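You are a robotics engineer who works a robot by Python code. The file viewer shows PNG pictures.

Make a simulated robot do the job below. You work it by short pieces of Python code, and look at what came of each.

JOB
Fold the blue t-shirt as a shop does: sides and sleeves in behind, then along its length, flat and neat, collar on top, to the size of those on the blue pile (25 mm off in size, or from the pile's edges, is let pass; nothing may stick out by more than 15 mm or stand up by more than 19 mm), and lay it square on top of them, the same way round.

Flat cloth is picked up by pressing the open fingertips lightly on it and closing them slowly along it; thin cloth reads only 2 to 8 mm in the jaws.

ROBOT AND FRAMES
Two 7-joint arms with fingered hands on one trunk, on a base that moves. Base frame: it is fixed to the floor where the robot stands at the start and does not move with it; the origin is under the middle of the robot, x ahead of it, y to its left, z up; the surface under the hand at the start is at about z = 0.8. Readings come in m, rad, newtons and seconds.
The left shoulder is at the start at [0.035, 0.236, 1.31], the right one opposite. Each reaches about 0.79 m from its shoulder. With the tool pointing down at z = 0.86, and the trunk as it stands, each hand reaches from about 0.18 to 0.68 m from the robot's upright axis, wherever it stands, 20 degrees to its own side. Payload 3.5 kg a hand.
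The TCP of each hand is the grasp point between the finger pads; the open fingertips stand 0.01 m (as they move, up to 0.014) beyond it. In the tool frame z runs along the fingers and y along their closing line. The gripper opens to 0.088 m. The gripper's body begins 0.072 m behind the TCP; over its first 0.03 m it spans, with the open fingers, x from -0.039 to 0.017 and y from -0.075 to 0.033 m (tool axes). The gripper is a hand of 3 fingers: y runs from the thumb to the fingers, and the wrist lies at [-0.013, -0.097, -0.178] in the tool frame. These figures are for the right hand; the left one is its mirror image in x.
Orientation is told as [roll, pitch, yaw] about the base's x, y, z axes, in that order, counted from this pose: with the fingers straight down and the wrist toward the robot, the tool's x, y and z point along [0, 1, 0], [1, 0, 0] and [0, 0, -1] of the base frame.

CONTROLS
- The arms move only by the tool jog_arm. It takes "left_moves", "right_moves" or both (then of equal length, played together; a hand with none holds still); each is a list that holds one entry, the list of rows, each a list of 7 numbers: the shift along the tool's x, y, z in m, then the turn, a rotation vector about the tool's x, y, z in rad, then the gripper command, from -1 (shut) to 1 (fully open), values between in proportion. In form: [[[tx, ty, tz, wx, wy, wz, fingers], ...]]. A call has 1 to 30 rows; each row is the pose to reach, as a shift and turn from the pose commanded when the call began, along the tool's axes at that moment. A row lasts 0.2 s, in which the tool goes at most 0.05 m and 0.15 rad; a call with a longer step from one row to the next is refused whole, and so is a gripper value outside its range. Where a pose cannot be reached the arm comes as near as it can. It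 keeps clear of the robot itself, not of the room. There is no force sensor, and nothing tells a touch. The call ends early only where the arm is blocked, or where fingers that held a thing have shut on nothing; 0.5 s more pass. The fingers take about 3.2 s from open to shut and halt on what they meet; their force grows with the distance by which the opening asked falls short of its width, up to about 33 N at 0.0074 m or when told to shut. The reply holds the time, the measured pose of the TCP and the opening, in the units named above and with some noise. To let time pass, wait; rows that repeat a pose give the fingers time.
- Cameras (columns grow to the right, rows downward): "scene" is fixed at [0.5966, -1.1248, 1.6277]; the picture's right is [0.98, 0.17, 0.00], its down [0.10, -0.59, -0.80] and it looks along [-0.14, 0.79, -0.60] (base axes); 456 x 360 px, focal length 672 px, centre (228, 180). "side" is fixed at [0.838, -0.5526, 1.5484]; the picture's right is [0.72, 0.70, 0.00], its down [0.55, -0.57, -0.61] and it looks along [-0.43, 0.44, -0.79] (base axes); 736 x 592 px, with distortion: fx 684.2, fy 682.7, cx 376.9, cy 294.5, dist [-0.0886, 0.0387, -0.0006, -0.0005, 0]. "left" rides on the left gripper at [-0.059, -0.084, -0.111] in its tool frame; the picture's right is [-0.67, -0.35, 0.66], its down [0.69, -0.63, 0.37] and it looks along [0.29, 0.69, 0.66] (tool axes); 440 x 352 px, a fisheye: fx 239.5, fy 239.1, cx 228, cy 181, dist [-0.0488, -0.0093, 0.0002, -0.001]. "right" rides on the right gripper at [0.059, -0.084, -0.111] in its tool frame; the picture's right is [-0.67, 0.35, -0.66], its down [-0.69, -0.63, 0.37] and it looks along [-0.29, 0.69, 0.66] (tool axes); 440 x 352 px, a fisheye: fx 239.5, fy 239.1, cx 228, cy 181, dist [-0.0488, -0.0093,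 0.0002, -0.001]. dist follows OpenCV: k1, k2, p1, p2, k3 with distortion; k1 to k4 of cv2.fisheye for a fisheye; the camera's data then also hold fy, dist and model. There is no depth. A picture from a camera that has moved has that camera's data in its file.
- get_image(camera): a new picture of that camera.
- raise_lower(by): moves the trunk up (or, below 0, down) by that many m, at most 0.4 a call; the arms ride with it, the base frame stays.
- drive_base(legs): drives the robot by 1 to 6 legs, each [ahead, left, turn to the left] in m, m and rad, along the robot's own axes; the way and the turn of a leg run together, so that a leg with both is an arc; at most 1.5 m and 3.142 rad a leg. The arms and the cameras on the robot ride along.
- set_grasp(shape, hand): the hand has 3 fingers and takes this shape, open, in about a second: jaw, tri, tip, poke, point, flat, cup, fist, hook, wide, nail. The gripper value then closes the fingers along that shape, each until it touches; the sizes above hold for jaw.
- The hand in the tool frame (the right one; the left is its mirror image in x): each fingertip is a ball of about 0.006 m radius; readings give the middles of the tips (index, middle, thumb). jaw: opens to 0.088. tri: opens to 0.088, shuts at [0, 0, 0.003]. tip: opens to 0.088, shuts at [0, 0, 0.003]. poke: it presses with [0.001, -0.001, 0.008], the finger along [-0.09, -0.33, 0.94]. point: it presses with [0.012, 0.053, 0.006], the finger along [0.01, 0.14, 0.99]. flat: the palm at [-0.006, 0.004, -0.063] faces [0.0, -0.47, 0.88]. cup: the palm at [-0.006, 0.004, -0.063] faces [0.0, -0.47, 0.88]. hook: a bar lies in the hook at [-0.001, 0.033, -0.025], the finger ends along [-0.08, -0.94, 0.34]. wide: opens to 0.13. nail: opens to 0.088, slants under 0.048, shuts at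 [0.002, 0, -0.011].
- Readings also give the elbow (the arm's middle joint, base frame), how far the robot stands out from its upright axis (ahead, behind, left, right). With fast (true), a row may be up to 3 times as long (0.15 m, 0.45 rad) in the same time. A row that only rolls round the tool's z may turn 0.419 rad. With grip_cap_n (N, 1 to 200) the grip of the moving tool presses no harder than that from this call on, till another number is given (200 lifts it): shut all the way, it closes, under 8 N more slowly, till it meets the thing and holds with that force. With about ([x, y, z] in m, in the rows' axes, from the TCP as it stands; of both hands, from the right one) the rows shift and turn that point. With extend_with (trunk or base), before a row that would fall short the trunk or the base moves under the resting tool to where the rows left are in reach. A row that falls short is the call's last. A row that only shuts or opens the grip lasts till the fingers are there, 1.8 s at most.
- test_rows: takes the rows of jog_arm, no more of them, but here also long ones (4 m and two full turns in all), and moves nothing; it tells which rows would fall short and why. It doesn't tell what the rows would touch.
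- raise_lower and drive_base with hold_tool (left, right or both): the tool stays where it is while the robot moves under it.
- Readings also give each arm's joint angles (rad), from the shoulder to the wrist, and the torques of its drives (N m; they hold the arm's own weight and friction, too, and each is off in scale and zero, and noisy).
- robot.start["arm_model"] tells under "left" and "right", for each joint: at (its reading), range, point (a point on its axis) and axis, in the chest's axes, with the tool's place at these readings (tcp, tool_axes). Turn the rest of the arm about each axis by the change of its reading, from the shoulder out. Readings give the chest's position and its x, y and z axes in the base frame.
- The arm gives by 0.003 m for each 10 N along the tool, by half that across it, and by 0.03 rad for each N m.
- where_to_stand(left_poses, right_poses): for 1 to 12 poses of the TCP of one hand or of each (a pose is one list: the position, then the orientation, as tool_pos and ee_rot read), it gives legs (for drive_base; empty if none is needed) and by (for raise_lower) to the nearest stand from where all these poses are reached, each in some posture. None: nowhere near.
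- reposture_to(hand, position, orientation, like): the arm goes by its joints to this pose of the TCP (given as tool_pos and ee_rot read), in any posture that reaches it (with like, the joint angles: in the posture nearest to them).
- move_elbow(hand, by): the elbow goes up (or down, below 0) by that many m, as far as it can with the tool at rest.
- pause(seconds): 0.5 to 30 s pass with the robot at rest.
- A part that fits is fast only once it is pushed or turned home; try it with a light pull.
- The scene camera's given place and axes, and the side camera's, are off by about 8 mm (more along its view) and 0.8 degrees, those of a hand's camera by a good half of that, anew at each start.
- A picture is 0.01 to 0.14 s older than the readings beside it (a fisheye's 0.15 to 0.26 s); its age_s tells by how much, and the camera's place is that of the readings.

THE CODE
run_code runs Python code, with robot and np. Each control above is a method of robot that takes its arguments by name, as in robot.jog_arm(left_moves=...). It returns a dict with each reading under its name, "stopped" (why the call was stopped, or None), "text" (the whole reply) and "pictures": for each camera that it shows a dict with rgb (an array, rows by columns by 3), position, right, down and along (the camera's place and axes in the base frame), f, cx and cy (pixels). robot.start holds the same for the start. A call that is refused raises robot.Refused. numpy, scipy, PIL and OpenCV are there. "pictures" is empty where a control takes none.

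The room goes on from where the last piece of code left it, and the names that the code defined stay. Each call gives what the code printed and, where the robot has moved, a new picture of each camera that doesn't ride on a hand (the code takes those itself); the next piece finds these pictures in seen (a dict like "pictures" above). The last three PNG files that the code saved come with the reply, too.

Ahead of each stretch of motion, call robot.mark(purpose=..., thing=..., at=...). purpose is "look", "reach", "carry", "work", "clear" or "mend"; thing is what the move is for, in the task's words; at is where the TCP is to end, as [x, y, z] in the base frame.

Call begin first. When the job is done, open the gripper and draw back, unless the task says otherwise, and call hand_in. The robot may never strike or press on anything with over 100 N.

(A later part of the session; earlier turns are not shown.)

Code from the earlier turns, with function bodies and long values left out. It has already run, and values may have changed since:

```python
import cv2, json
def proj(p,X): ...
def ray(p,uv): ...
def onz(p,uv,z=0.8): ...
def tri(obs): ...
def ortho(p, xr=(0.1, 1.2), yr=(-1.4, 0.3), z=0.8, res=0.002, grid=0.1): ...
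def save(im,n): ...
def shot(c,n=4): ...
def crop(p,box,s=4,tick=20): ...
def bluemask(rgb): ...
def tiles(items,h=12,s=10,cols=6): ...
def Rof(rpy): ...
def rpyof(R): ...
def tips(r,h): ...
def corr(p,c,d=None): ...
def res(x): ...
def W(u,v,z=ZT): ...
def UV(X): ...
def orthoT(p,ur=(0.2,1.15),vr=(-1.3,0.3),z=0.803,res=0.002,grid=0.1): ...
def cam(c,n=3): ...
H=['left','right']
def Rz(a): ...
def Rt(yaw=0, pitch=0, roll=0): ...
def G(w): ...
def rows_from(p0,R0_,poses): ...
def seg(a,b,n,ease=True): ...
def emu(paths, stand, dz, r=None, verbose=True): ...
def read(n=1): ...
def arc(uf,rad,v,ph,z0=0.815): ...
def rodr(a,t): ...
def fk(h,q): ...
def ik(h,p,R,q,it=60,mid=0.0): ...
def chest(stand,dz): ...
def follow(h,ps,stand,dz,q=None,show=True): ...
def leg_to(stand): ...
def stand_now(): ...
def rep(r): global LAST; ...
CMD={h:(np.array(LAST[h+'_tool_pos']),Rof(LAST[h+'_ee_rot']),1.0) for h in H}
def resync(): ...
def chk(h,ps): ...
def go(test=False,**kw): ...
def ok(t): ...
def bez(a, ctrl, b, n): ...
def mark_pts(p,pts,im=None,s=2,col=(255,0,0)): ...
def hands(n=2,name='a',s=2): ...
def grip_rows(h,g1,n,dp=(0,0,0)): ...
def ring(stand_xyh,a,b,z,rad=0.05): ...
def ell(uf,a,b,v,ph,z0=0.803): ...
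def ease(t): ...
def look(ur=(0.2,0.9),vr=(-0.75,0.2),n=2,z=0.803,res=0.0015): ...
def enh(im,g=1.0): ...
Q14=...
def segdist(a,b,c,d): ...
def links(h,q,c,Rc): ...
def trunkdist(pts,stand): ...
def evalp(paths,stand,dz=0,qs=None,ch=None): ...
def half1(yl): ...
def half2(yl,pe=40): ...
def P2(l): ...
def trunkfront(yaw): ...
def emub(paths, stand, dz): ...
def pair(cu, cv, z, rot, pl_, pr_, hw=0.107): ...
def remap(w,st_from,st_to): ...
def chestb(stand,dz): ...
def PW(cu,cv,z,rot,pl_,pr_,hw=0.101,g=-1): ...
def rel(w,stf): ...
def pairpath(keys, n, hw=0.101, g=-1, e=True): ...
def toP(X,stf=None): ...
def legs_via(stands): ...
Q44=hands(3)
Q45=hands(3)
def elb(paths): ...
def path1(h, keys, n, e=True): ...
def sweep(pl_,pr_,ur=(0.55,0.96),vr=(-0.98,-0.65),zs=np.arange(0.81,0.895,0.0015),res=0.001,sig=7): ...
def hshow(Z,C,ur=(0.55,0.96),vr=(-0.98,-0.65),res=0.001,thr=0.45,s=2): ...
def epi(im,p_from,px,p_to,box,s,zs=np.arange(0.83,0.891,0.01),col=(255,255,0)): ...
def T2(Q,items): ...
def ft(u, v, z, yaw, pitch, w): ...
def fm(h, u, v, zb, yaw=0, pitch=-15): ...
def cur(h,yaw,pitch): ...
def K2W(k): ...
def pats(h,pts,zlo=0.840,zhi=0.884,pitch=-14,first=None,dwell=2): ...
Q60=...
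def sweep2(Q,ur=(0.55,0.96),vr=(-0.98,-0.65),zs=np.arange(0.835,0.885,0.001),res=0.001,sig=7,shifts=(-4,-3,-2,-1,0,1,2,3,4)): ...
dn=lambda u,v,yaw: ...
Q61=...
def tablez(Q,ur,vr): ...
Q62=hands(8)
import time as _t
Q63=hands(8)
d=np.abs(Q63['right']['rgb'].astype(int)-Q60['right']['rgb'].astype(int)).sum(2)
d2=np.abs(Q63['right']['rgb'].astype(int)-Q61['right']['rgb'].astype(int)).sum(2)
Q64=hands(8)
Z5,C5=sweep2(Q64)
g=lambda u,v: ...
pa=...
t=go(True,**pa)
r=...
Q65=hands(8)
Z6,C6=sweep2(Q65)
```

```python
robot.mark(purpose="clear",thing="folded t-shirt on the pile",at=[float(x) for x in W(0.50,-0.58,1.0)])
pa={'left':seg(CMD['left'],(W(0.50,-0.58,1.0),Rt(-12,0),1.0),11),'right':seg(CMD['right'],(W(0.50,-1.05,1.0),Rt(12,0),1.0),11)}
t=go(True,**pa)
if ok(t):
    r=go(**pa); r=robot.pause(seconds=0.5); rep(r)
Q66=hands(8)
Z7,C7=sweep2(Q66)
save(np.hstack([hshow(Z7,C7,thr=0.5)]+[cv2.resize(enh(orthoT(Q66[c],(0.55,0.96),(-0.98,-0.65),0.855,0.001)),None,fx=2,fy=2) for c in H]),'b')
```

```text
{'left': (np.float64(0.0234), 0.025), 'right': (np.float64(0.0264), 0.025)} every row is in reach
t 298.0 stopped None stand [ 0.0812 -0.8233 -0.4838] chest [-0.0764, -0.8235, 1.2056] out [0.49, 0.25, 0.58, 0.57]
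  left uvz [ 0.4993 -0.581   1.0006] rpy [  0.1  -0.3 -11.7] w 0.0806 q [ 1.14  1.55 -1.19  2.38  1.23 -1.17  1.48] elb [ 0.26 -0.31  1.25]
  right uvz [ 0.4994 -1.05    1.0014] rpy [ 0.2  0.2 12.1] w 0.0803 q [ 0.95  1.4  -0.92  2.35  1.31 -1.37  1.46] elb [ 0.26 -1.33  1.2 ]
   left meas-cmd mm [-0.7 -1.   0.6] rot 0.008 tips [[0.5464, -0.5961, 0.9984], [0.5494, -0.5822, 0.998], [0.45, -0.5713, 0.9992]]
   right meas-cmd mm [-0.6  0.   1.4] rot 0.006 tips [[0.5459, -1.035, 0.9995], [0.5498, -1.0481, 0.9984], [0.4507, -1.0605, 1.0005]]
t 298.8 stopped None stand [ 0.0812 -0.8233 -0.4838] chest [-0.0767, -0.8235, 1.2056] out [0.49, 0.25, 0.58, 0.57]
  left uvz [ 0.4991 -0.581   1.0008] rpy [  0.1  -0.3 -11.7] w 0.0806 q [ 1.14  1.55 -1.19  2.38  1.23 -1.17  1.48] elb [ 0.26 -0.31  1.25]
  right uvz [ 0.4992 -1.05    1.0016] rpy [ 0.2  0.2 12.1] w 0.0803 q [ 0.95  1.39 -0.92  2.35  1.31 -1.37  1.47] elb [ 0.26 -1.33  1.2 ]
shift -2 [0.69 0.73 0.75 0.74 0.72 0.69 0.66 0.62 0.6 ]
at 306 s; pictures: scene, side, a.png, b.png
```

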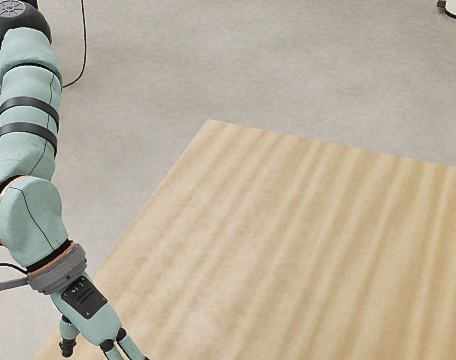

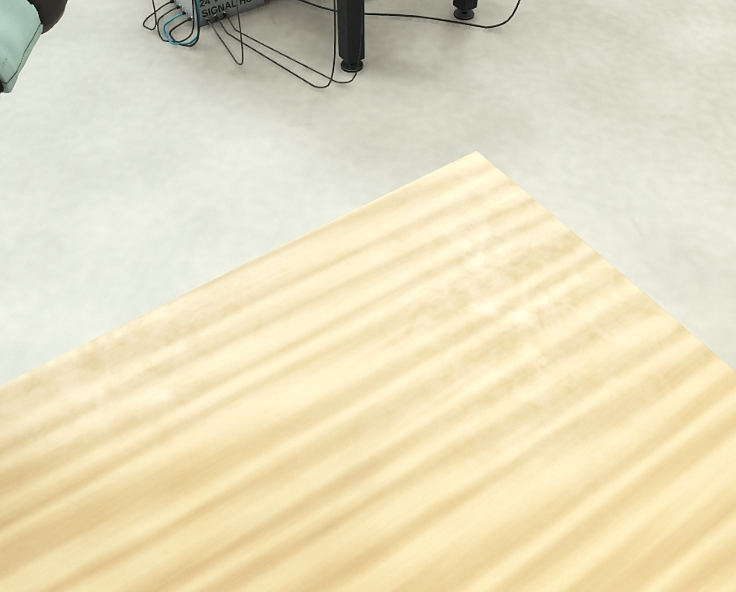

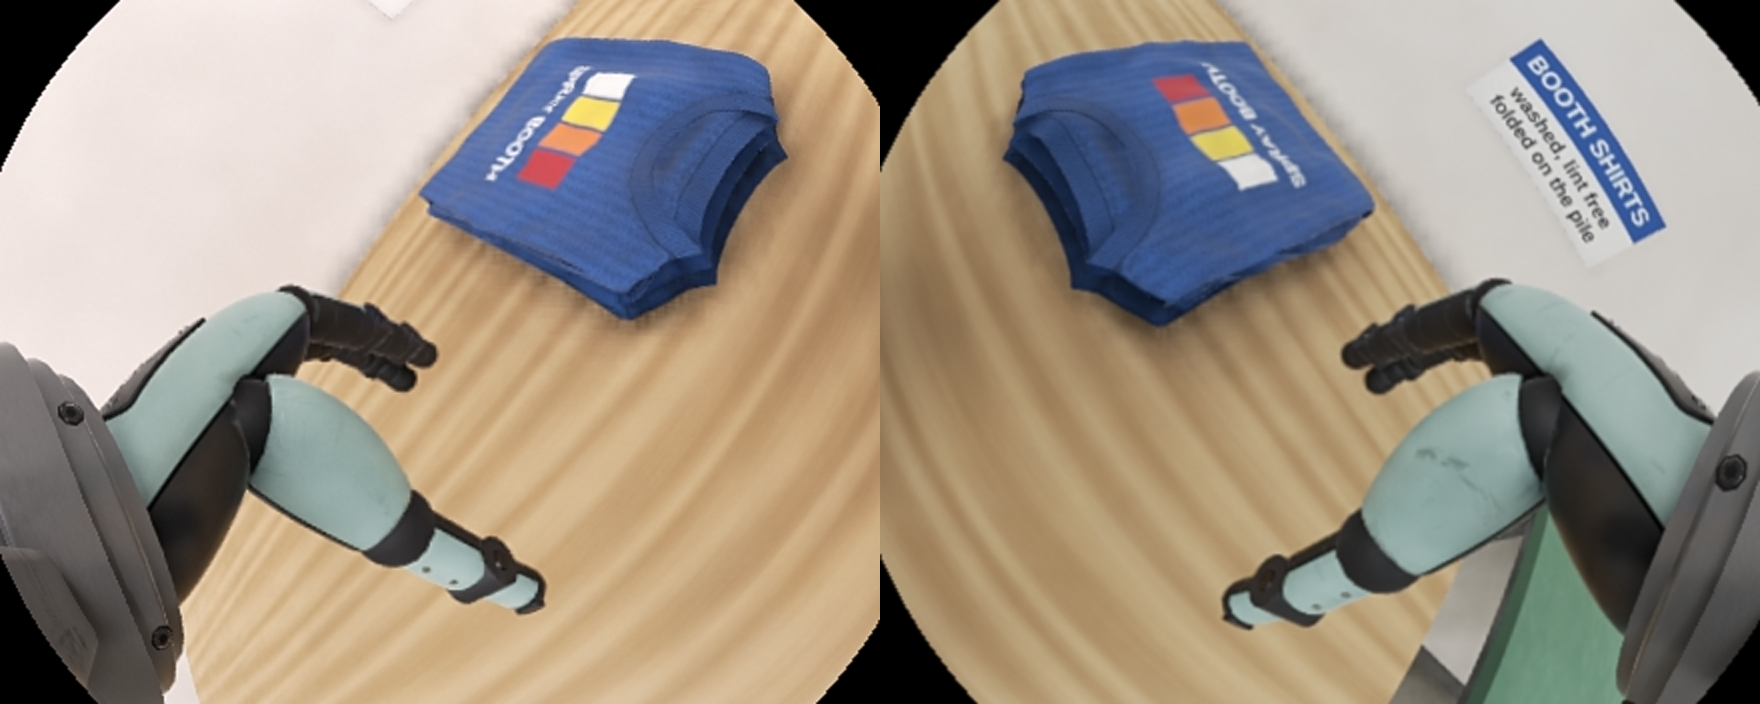

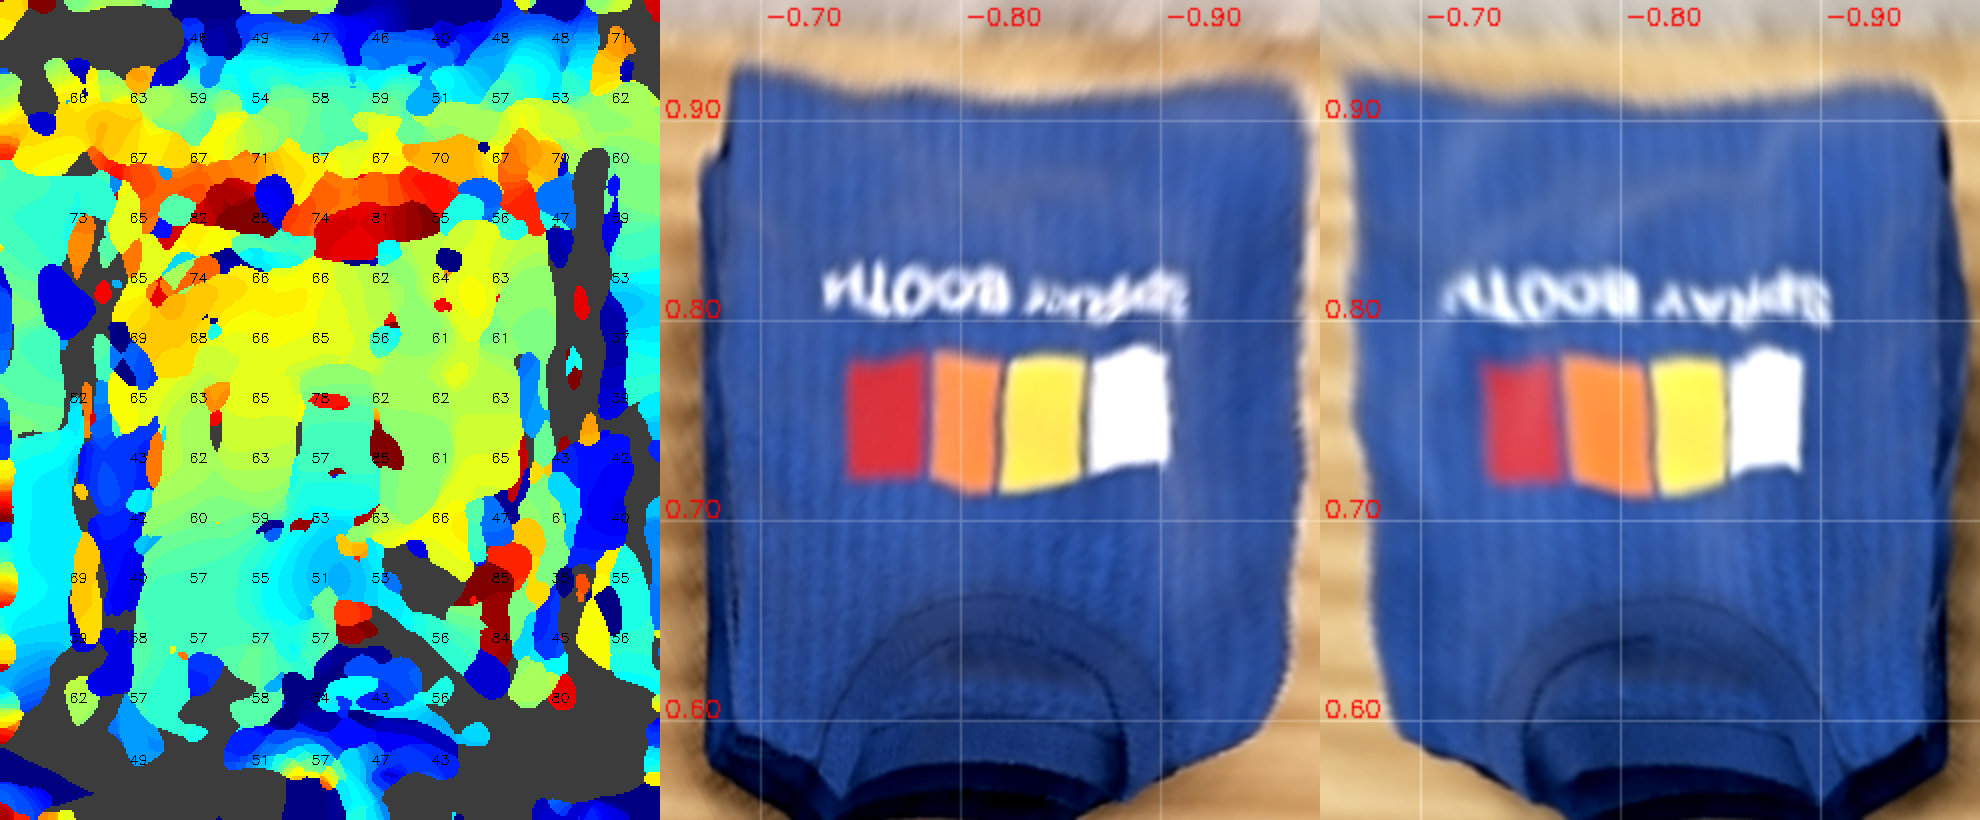

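```python
print(UV(Q66['left']['position']),UV(Q66['right']['position']))
save(np.vstack([enh(crop(Q66['right'],(110,80,260,180),8)),enh(crop(Q66['left'],(195,75,345,175),8))]),'a')
ims=[]
for p,z in [(Q44['left'],0.83),(Q45['left'],0.83),(Q14['right'],0.83),(Q65['right'],0.845),(Q64['right'],0.845),(Q66['right'],0.845),(Q66['right'],0.81)]:
    print(UV(p['position']).round(3))
    ims.append(enh(orthoT(p,(0.55,0.96),(-1.0,-0.89),z,0.0005,grid=0.02)))
save(np.hstack(ims),'b')
```

```text
[ 0.40163079 -0.62690224  1.11322272] [ 0.40770172 -1.00962059  1.11405156]
[ 0.562 -0.658  1.305]
[ 0.809 -0.65   1.217]
[ 0.594 -0.548  1.211]
[ 0.607 -0.87   1.202]
[ 0.608 -0.87   1.073]
[ 0.408 -1.01   1.114]
[ 0.408 -1.01   1.114]
at 306 s; pictures: a.png, b.png
```

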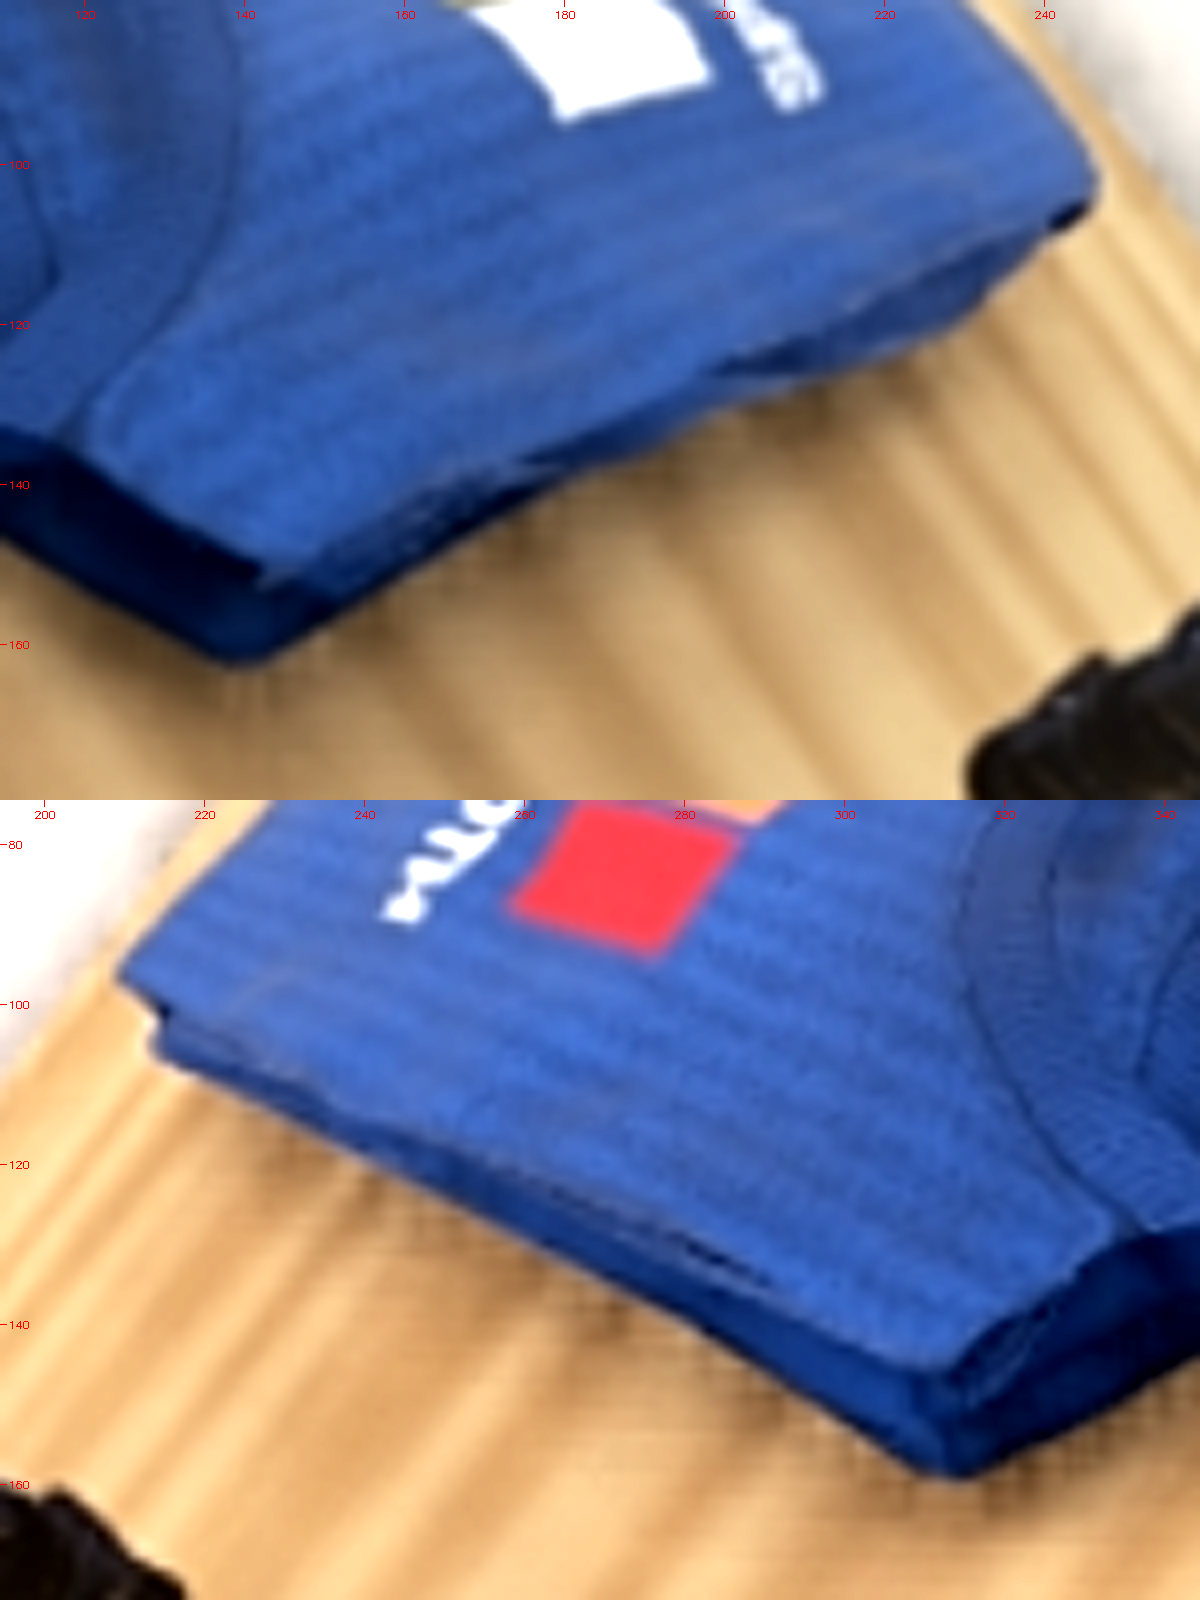

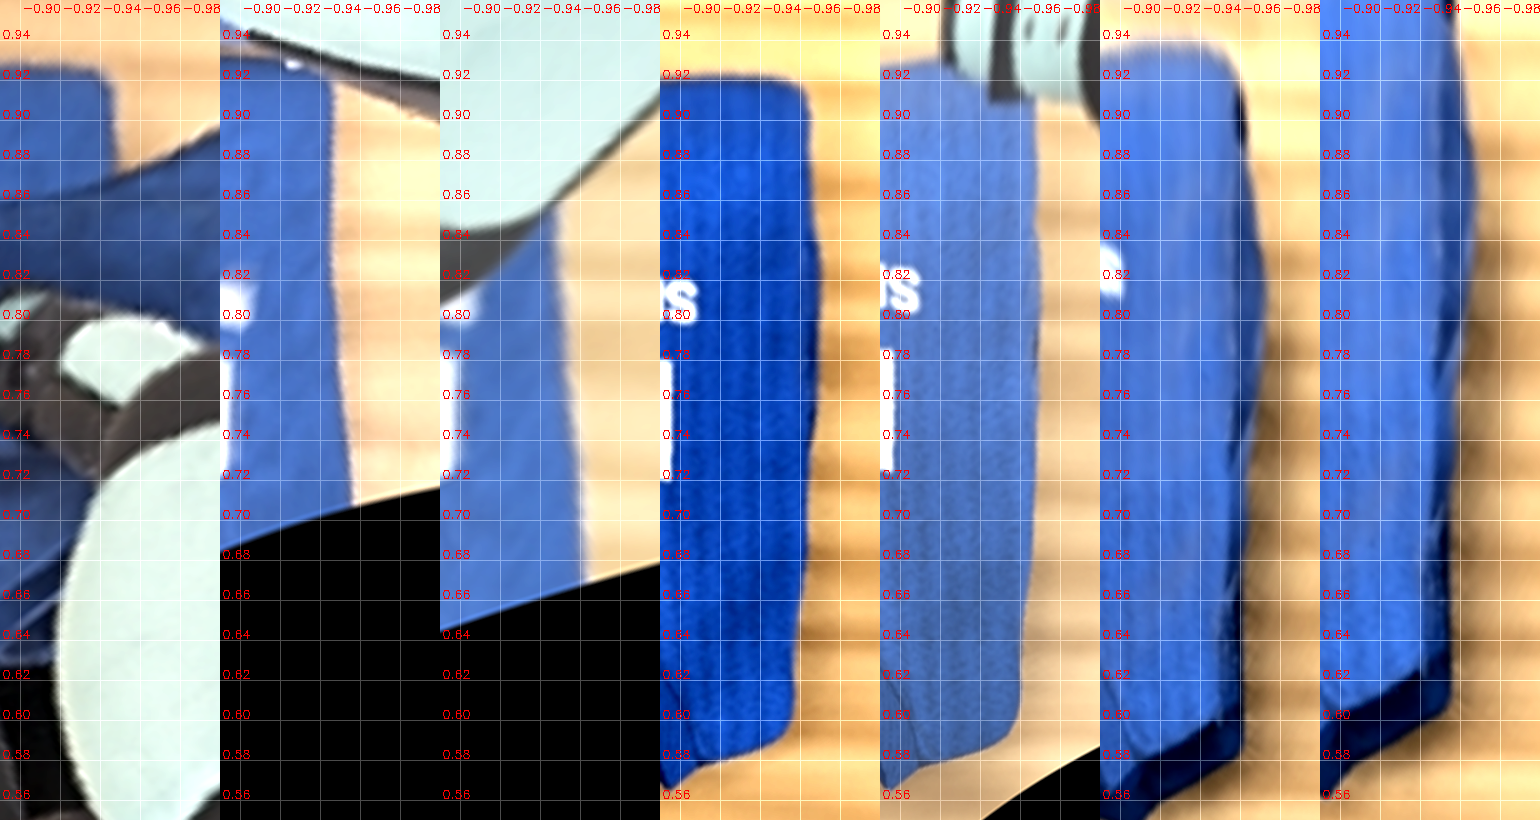

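```python
h='left'
robot.mark(purpose="reach",thing="folded t-shirt, to centre it on the pile",at=[float(x) for x in W(0.717,-0.713,0.812)])
r=robot.set_grasp(shape='flat',hand='left'); rep(r)
k0=fm(h,0.80,-0.703,0.841,0,-14)
pth=path1(h,[cur(h,-12,0),fm(h,0.77,-0.69,0.935,-2,-11),fm(h,0.80,-0.703,0.885,0,-14),k0],16)
t=go(True,left=pth)
def edges(p,z=0.845):
    im=orthoT(p,(0.55,0.96),(-1.0,-0.89),z,0.0005,grid=0).astype(float); m=(im[...,2]-im[...,0])>5
    return [round(-0.89-0.0005*np.nonzero(m[int((0.96-u)/0.0005)])[0].max(),4) for u in (0.62,0.68,0.74,0.78,0.81,0.85,0.89)]
def wcen(p,z=0.86):
    im=orthoT(p,(0.70,0.80),(-0.92,-0.85),z,0.0005,grid=0).astype(float); m=im.min(2)>150; m[:25]=False
    i,j=np.nonzero(m); return round(0.80-i.mean()*0.0005,4),round(-0.85-np.percentile(j,97)*0.0005,4)
print('before',edges(Q66['right']),wcen(Q66['right']))
if ok(t):
    r=go(left=pth)
    Qa_=cam('right',4); print('pressed',edges(Qa_),wcen(Qa_))
    robot.mark(purpose="work",thing="folded t-shirt, slid to the pile's middle",at=[float(x) for x in W(0.717,-0.704,0.812)])
    r=go(left=grip_rows(h,1.0,3,(0,0.005,0)))
    Qb_=cam('right',4); print('5 mm',edges(Qb_),wcen(Qb_))
    save(np.hstack([enh(crop(q,(50,10,260,180),4)) for q in (Q66['right'],Qb_)]),'a')
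```

```text
t 307.1 stopped None stand [ 0.0812 -0.8233 -0.4838] chest [-0.0767, -0.8235, 1.2056] out [0.51, 0.25, 0.58, 0.57]
  left uvz [ 0.499  -0.581   1.0009] rpy [  0.1  -0.3 -11.7] w 0.0 q [ 1.14  1.55 -1.19  2.38  1.23 -1.17  1.48] elb [ 0.26 -0.31  1.25]
  right uvz [ 0.4991 -1.05    1.0016] rpy [ 0.2  0.2 12.1] w 0.0803 q [ 0.95  1.39 -0.92  2.35  1.31 -1.37  1.47] elb [ 0.26 -1.33  1.2 ]
{'left': (np.float64(0.0247), 0.029)} every row is in reach
before [np.float64(-0.961), np.float64(-0.9615), np.float64(-0.966), np.float64(-0.971), np.float64(-0.972), np.float64(-0.967), np.float64(-0.962)] (np.float64(0.7485), np.float64(-0.891))
t 311.4 stopped None stand [ 0.0811 -0.8233 -0.4838] chest [-0.0769, -0.8247, 1.2045] out [0.73, 0.25, 0.38, 0.57]
  left uvz [ 0.7181 -0.7136  0.8142] rpy [  0.2 -14.7  -0.2] w 0.0 q [ 1.08  0.54 -1.33  1.19  0.48 -0.98  1.72] elb [ 0.39 -0.51  1.07]
  right uvz [ 0.4985 -1.0511  1.0017] rpy [ 0.2  0.1 12.1] w 0.0803 q [ 0.96  1.4  -0.92  2.35  1.32 -1.37  1.47] elb [ 0.26 -1.33  1.2 ]
   left meas-cmd mm [ 0.5 -1.1  3.6] rot 0.012 tips [[0.7902, -0.7233, 0.8535], [0.7996, -0.7045, 0.8544], [0.7546, -0.7481, 0.8632]]
   right meas-cmd mm [-1.5 -1.1  1.7] rot 0.005 tips [[0.545, -1.0361, 0.9999], [0.5489, -1.0491, 0.9988], [0.4498, -1.0616, 1.0007]]
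pressed [np.float64(-0.9615), np.float64(-0.9615), np.float64(-0.966), np.float64(-0.9705), np.float64(-0.972), np.float64(-0.9675), np.float64(-0.9615)] (np.float64(0.7485), np.float64(-0.891))
t 314.4 stopped None stand [ 0.0812 -0.8233 -0.4838] chest [-0.0767, -0.825, 1.2045] out [0.73, 0.25, 0.39, 0.57]
  left uvz [ 0.719  -0.7097  0.8144] rpy [  0.2 -14.9  -0.1] w 0.0 q [ 1.08  0.55 -1.33  1.19  0.48 -0.97  1.72] elb [ 0.39 -0.51  1.07]
  right uvz [ 0.4987 -1.0513  1.0015] rpy [ 0.3  0.1 12.1] w 0.0803 q [ 0.96  1.4  -0.92  2.35  1.32 -1.37  1.47] elb [ 0.26 -1.33  1.2 ]
   left meas-cmd mm [ 1.4 -2.2  3.8] rot 0.016 tips [[0.7924, -0.7199, 0.8537], [0.801, -0.7034, 0.853], [0.7553, -0.7442, 0.8635]]
   right meas-cmd mm [-1.3 -1.3  1.5] rot 0.006 tips [[0.5452, -1.0363, 0.9997], [0.5491, -1.0494, 0.9986], [0.4501, -1.0619, 1.0005]]
5 mm [np.float64(-0.961), np.float64(-0.9615), np.float64(-0.966), np.float64(-0.9705), np.float64(-0.972), np.float64(-0.967), np.float64(-0.9615)] (np.float64(0.7489), np.float64(-0.8905))
at 316 s; pictures: scene, side, a.png
```

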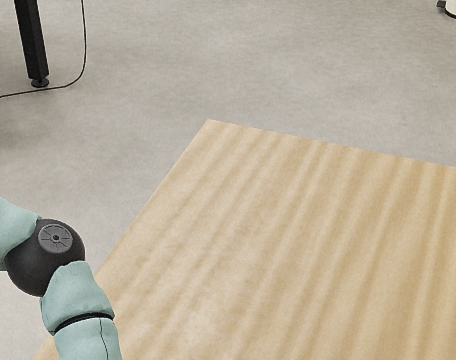

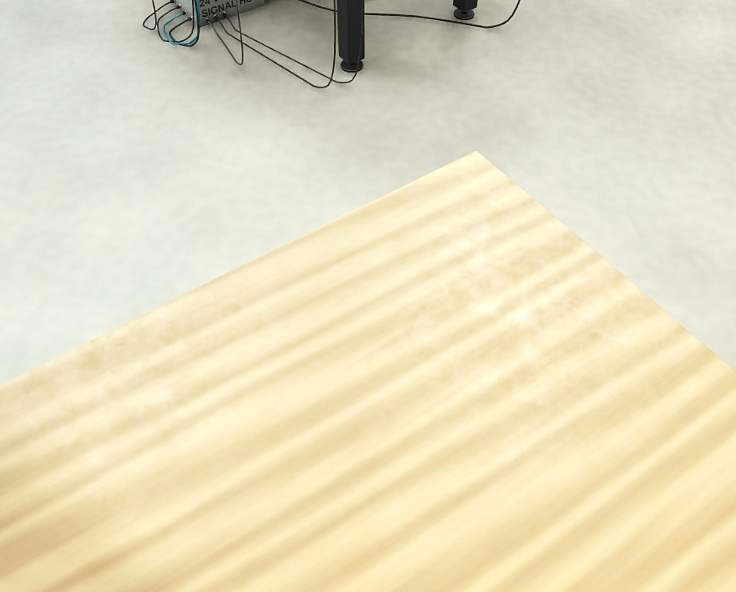

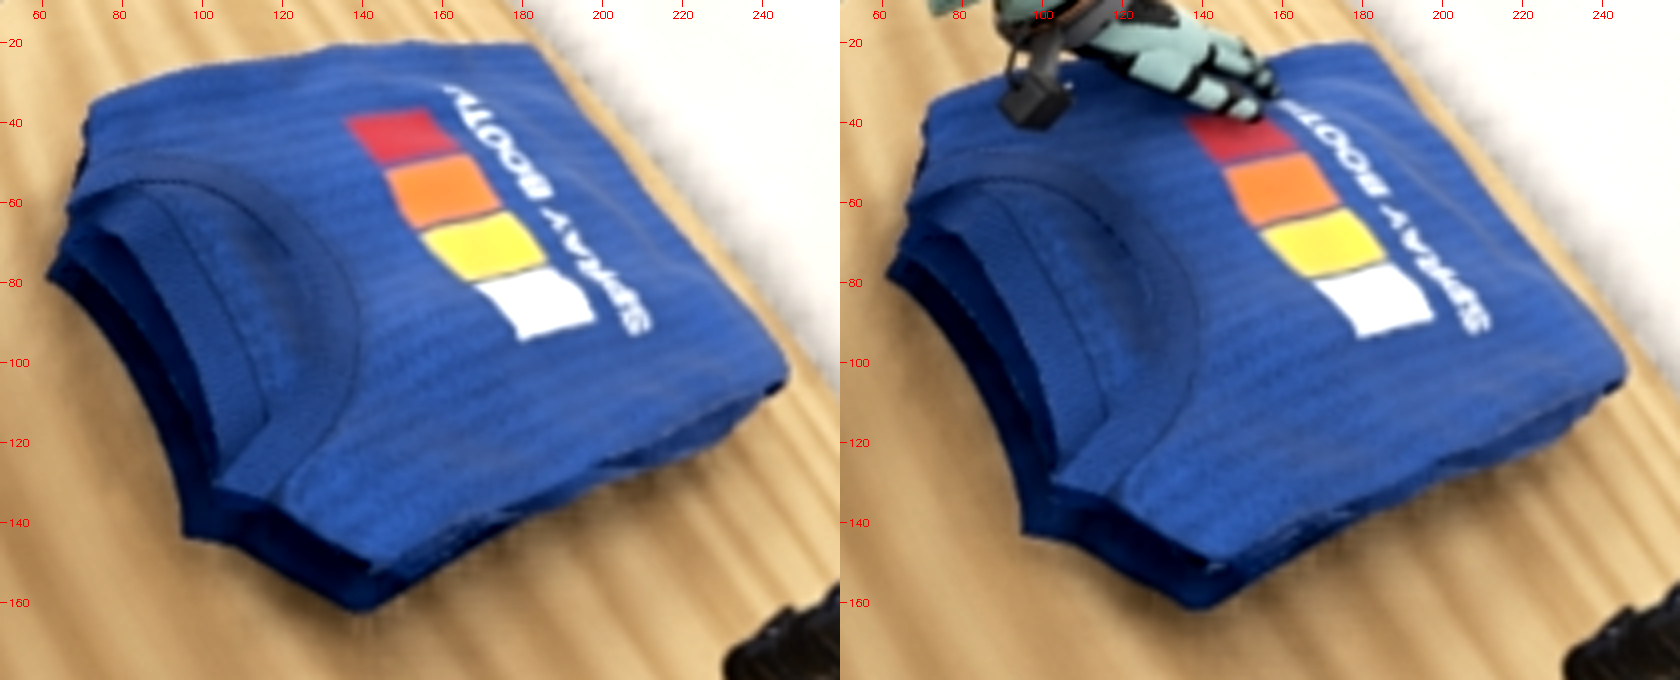

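```python
r=go(left=grip_rows(h,1.0,3,(0,0.005,0)))
Qc_=cam('right',4); print('10 mm',np.array(edges(Qc_)),wcen(Qc_))
save(np.hstack([enh(crop(q,(50,10,260,180),4)) for q in (Qb_,Qc_)]),'a')
```

```text
t 319.4 stopped None stand [ 0.0812 -0.8233 -0.4838] chest [-0.0768, -0.8252, 1.2045] out [0.73, 0.25, 0.39, 0.57]
  left uvz [ 0.719  -0.7046  0.8145] rpy [  0.2 -15.   -0.3] w 0.0 q [ 1.08  0.56 -1.33  1.2   0.47 -0.96  1.72] elb [ 0.39 -0.5   1.08]
  right uvz [ 0.4987 -1.0514  1.0014] rpy [ 0.3  0.2 12.1] w 0.0803 q [ 0.96  1.4  -0.92  2.35  1.32 -1.37  1.47] elb [ 0.26 -1.33  1.2 ]
   left meas-cmd mm [ 1.5 -2.1  3.9] rot 0.018 tips [[0.7914, -0.7148, 0.8537], [0.8011, -0.6964, 0.853], [0.7552, -0.7393, 0.8636]]
   right meas-cmd mm [-1.3 -1.4  1.4] rot 0.007 tips [[0.5452, -1.0364, 0.9995], [0.5491, -1.0495, 0.9984], [0.4501, -1.062, 1.0005]]
10 mm [-0.9615 -0.9615 -0.9655 -0.9705 -0.972  -0.967  -0.9615] (np.float64(0.7496), np.float64(-0.889))
at 321 s; pictures: scene, side, a.png
```

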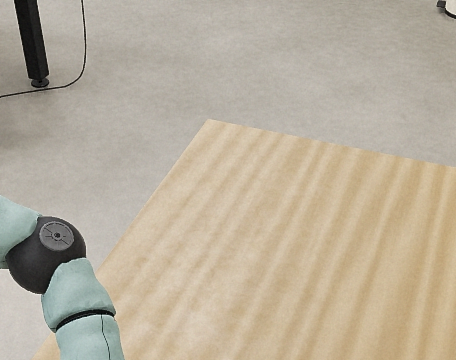

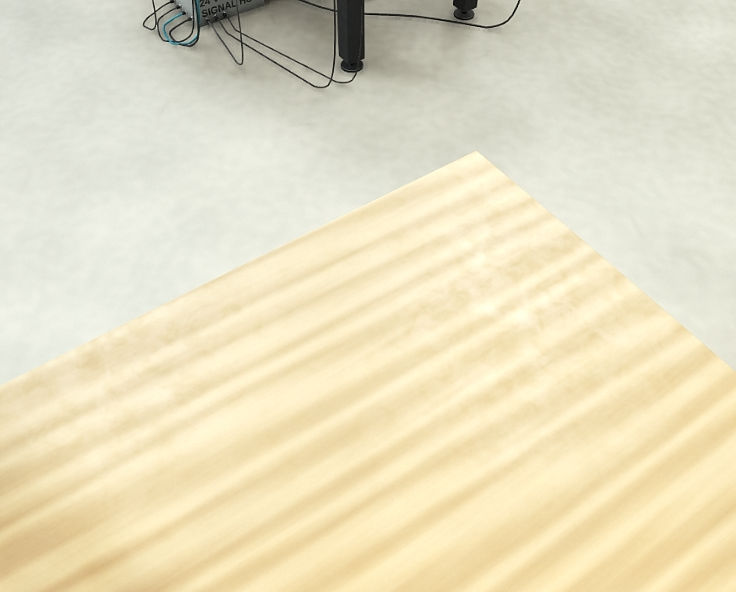

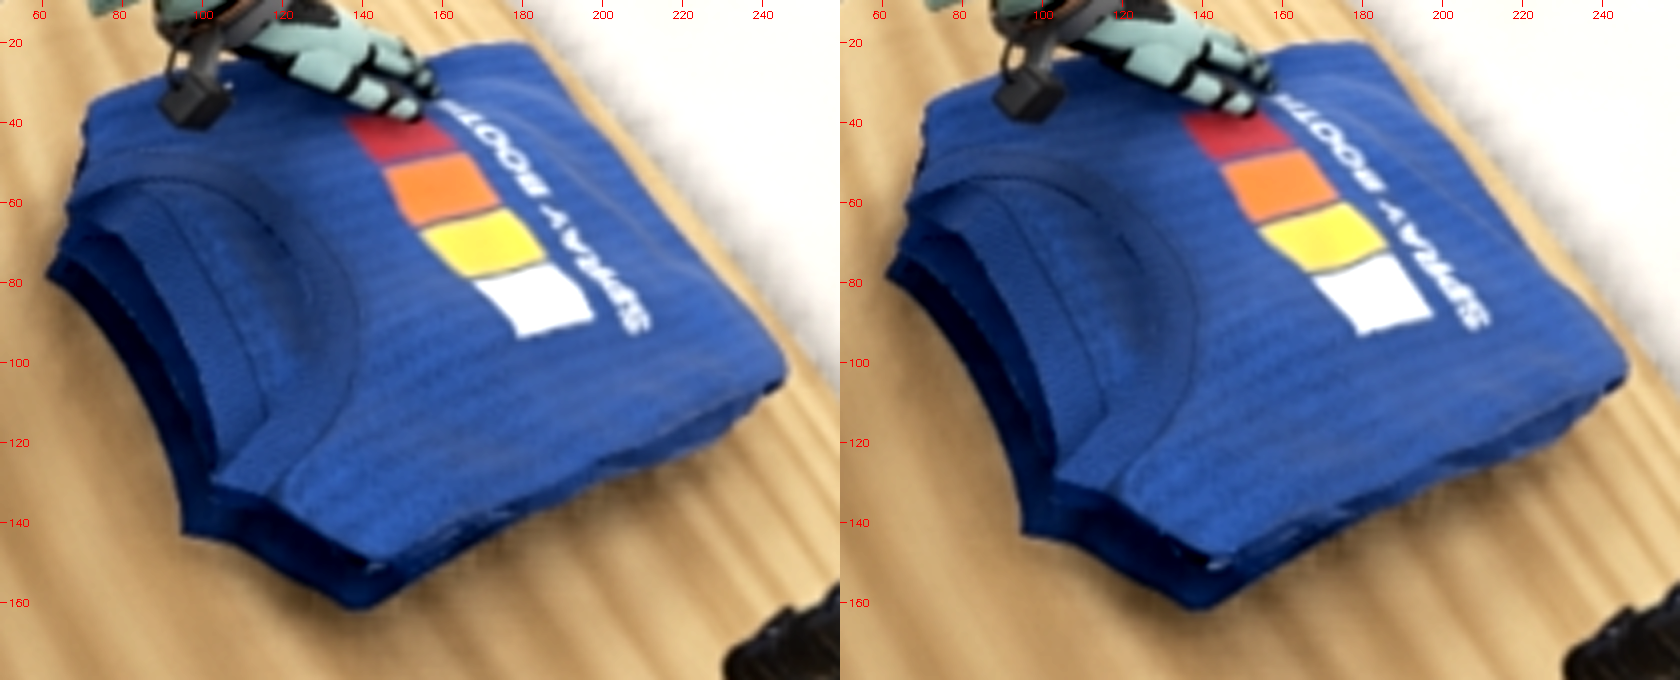

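```python
Ql0=cam('left',3)
r=go(left=grip_rows(h,1.0,3,(0,0.005,0)))
Qd_=cam('right',4); print('15 mm',np.array(edges(Qd_)),wcen(Qd_))
save(np.hstack([enh(crop(q,(50,10,260,180),4)) for q in (Qc_,Qd_)]),'a')
Ql1=cam('left',3)
save(np.hstack([cv2.resize(q['rgb'],None,fx=2,fy=2) for q in (Ql0,Ql1)]),'b')
```

```text
t 325.7 stopped None stand [ 0.0812 -0.8233 -0.4838] chest [-0.0762, -0.8247, 1.2046] out [0.73, 0.25, 0.4, 0.57]
  left uvz [ 0.7182 -0.6983  0.8132] rpy [  0.1 -14.5   0.1] w 0.0 q [ 1.07  0.57 -1.32  1.21  0.48 -0.96  1.71] elb [ 0.39 -0.5   1.08]
  right uvz [ 0.499  -1.051   1.0016] rpy [ 0.2  0.2 12.1] w 0.0803 q [ 0.96  1.4  -0.92  2.35  1.32 -1.37  1.47] elb [ 0.26 -1.33  1.2 ]
   left meas-cmd mm [ 0.6 -0.8  2.6] rot 0.009 tips [[0.7913, -0.709, 0.8552], [0.802, -0.6874, 0.8552], [0.755, -0.7326, 0.8621]]
   right meas-cmd mm [-1.  -1.   1.6] rot 0.006 tips [[0.5454, -1.036, 0.9997], [0.5494, -1.049, 0.9986], [0.4503, -1.0615, 1.0007]]
15 mm [-0.961  -0.9615 -0.9655 -0.9705 -0.972  -0.967  -0.9615] (np.float64(0.7492), np.float64(-0.8885))
at 330 s; pictures: scene, side, a.png, b.png
```

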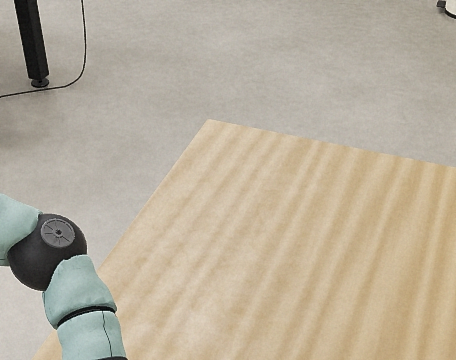

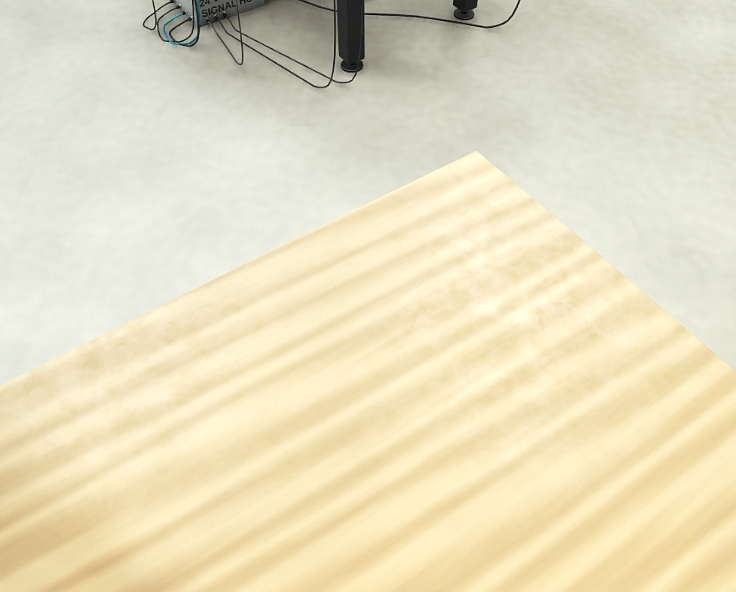

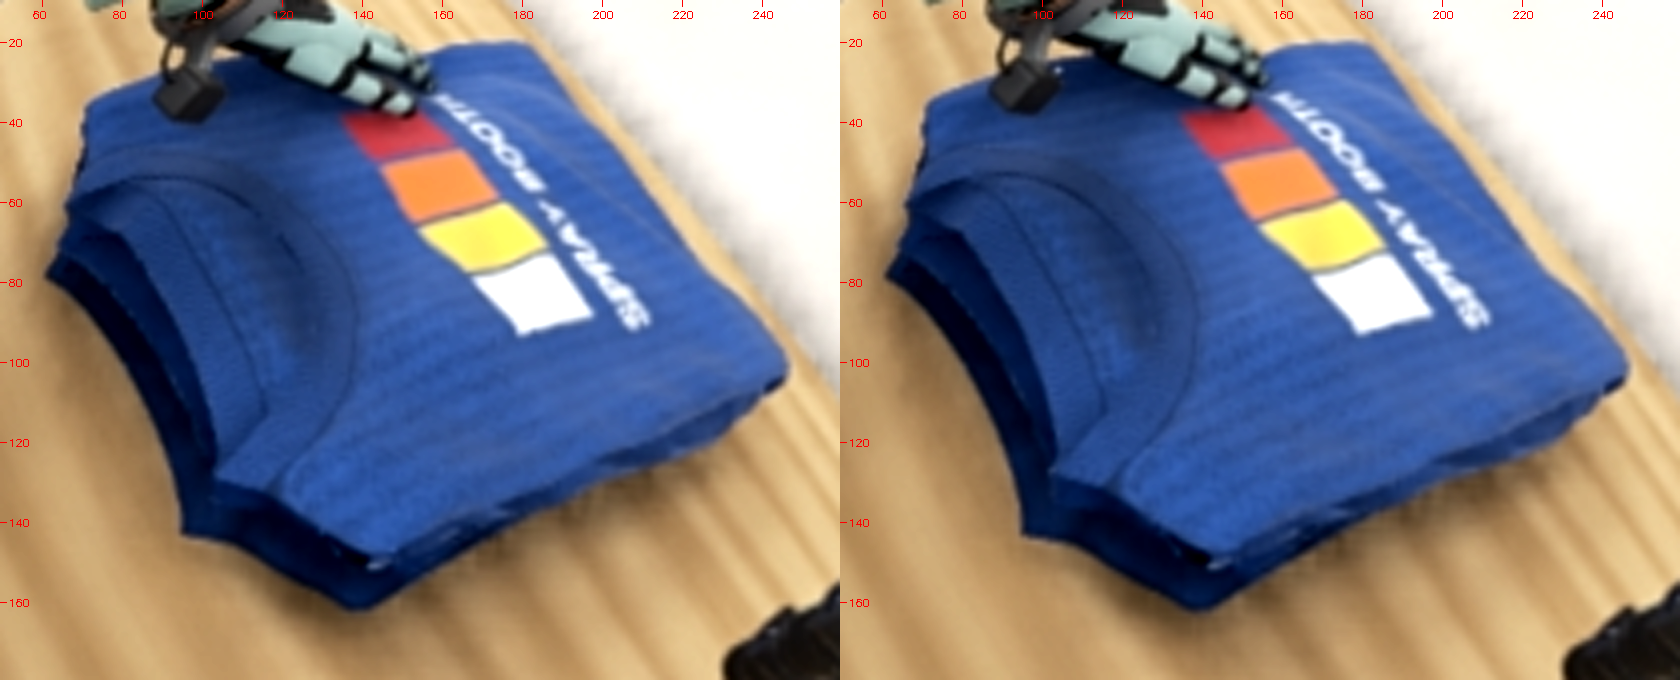

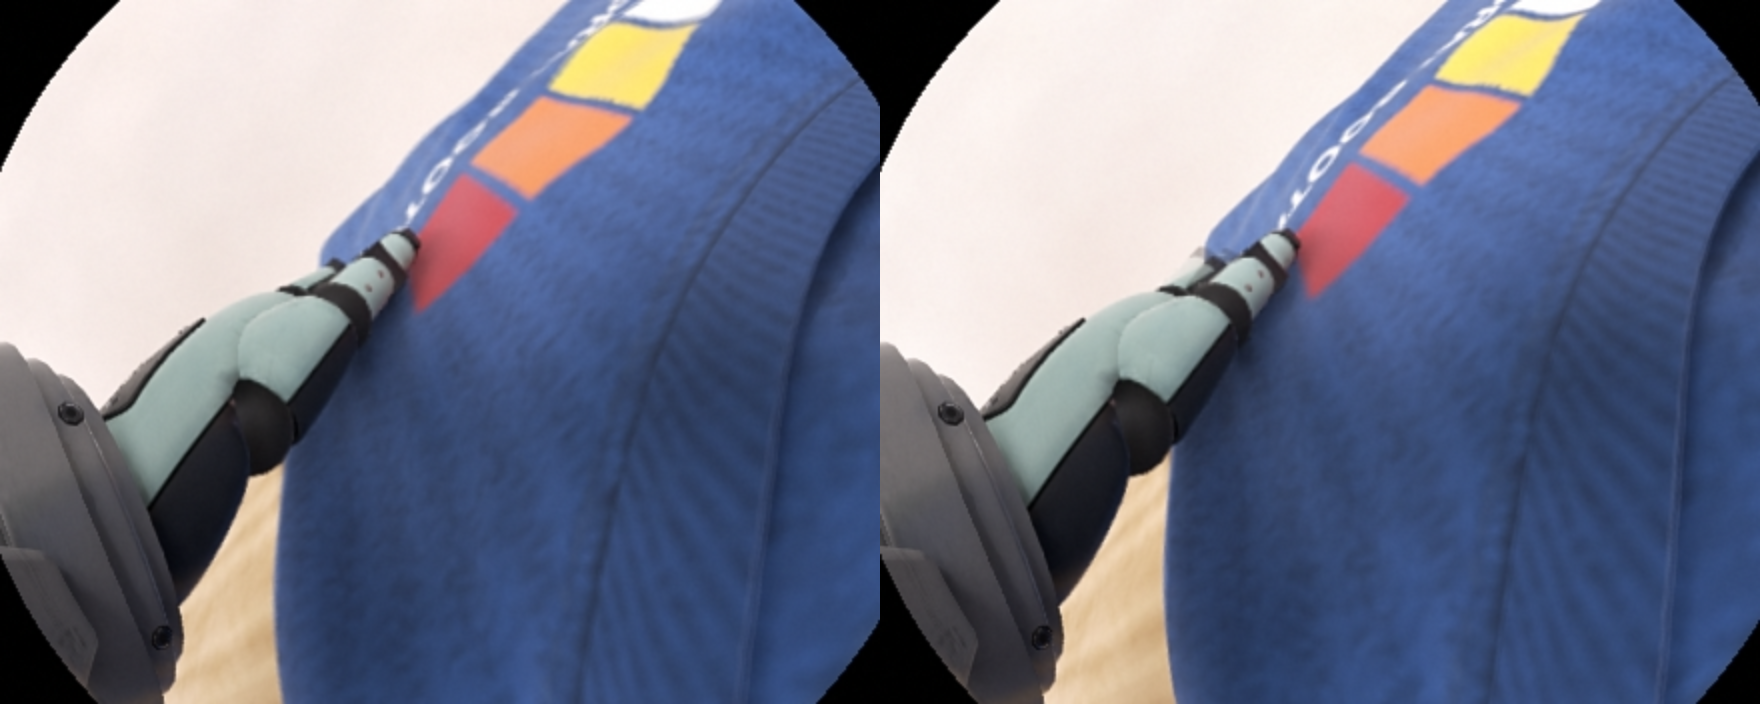

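```python
kL=(*UV(CMD['left'][0]),0,-14,0.088)
kR=(*UV(CMD['right'][0]),12,0,0.088)
for pit,w_ in [(-10,0.035),(-15,0.03),(-20,0.024),(-25,0.02)]:
    pr=path1('right',[kR,(0.72,-1.02,0.93,0,pit*0.8,0.05),(0.805,-0.995,0.865,-5,pit,w_),(0.808,-0.992,0.838,-5,pit,w_)],18)+path1('right',[(0.808,-0.992,0.838,-5,pit,w_),(0.808,-0.9655,0.838,-5,pit,w_)],6)
    print(pit,w_); go(True,right=pr); elb({'right':pr})
```

```text
-10 0.035
{'right': (np.float64(0.0251), 0.025)} right hand would fall short: row 18, 19, 20, 21, 22, 23, 24 (row 18: the arm is stretched; short by 0.004 m and 0.0 rad; the last pose is in reach with the trunk moved by -0.1 m; with extend_with the robot looks for a place from which the rows are in reach)
right err 8 elbow z [1.192 1.168 1.142 1.121 1.108 1.105 1.103 1.104] end [ 0.41 -1.02  1.1 ] q4 0.19 2.29 q [ 1.3   0.16 -1.32  0.22  1.03 -0.56  0.96]
-15 0.03
{'right': (np.float64(0.0251), 0.029)} every row is in reach
right err 0 elbow z [1.191 1.166 1.138 1.114 1.1   1.094 1.09  1.092] end [ 0.41 -1.01  1.1 ] q4 0.19 2.29 q [ 1.27  0.13 -1.1   0.19  0.66 -0.49  1.05]
-20 0.024
{'right': (np.float64(0.0251), 0.034)} every row is in reach
right err 0 elbow z [1.191 1.164 1.133 1.107 1.09  1.083 1.077 1.078] end [ 0.4  -1.05  1.08] q4 0.47 2.3 q [ 1.18  0.23 -1.09  0.47  0.35 -0.59  1.38]
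-25 0.02
{'right': (np.float64(0.0251), 0.04)} every row is in reach
right err 0 elbow z [1.191 1.162 1.128 1.099 1.08  1.071 1.065 1.066] end [ 0.4  -1.06  1.07] q4 0.55 2.3 q [ 1.13  0.25 -1.06  0.55  0.1  -0.61  1.58]
at 333 s; pictures: scene, side
```

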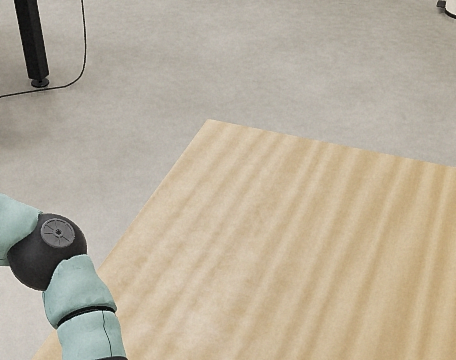

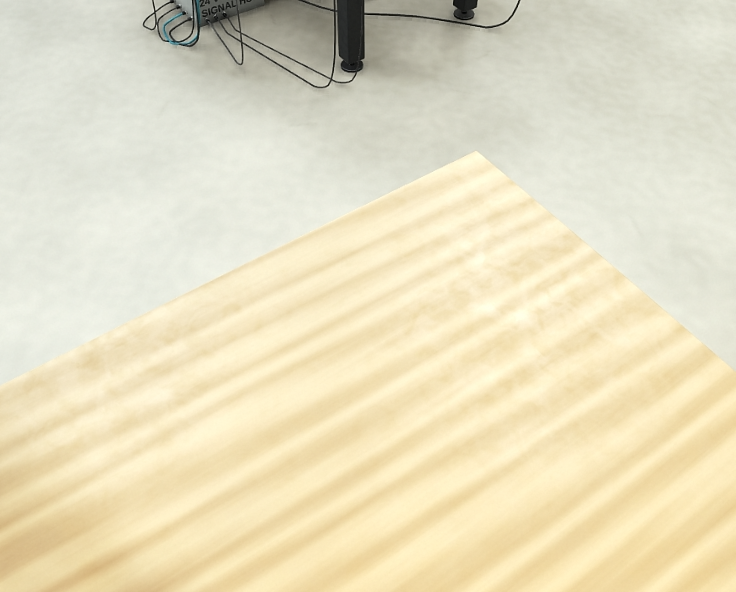

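```python
pit,w_=-20,0.028
a_=(0.806,-0.992,0.835,-3,pit,w_); b_=(0.806,-0.9655,0.835,-3,pit,w_)
pr=path1('right',[kR,(0.72,-1.02,0.93,0,pit*0.8,0.05),(0.803,-0.997,0.862,-3,pit,w_),a_],18)+path1('right',[a_,b_],7)
pr+=[pr[-1]]*2
pl=path1('left',[kL,(kL[0]-0.003,kL[1],0.86,0,-12,0.088),(0.62,-0.64,0.96,-6,-5,0.088),(0.51,-0.59,1.0,-12,0,0.088)],18); pl+=[pl[-1]]*9
t=go(True,left=pl,right=pr)
if ok(t):
    robot.mark(purpose="work",thing="bulge at the t-shirt's right side, tucked in",at=[float(x) for x in pr[-1][0]])
    r=go(left=pl,right=pr)
Q67=hands(3)
```

```text
{'left': (np.float64(0.0236), 0.026), 'right': (np.float64(0.0249), 0.035)} every row is in reach
t 341.3 stopped None stand [ 0.0812 -0.8233 -0.4838] chest [-0.0751, -0.8228, 1.2043] out [0.77, 0.25, 0.58, 0.31]
  left uvz [ 0.5096 -0.5903  1.0004] rpy [  0.   -0.3 -11.9] w 0.0 q [ 1.17  1.5  -1.2   2.35  1.24 -1.2   1.49] elb [ 0.27 -0.32  1.24]
  right uvz [ 0.8053 -0.9643  0.8359] rpy [  0.2 -19.6  -2.9] w 0.0273 q [ 1.15  0.28 -1.07  0.57  0.36 -0.61  1.35] elb [ 0.4  -1.07  1.08]
   left meas-cmd mm [-0.4 -0.3  0.4] rot 0.005 tips [[0.5864, -0.6161, 1.0213], [0.5984, -0.5999, 1.0176], [0.5491, -0.6337, 1.0388]]
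   right meas-cmd mm [-0.7  1.2  0.9] rot 0.009 tips [[0.8248, -0.9601, 0.8396], [0.8238, -0.9741, 0.839], [0.7872, -0.9631, 0.826]]
at 341 s; pictures: scene, side, a.png
```

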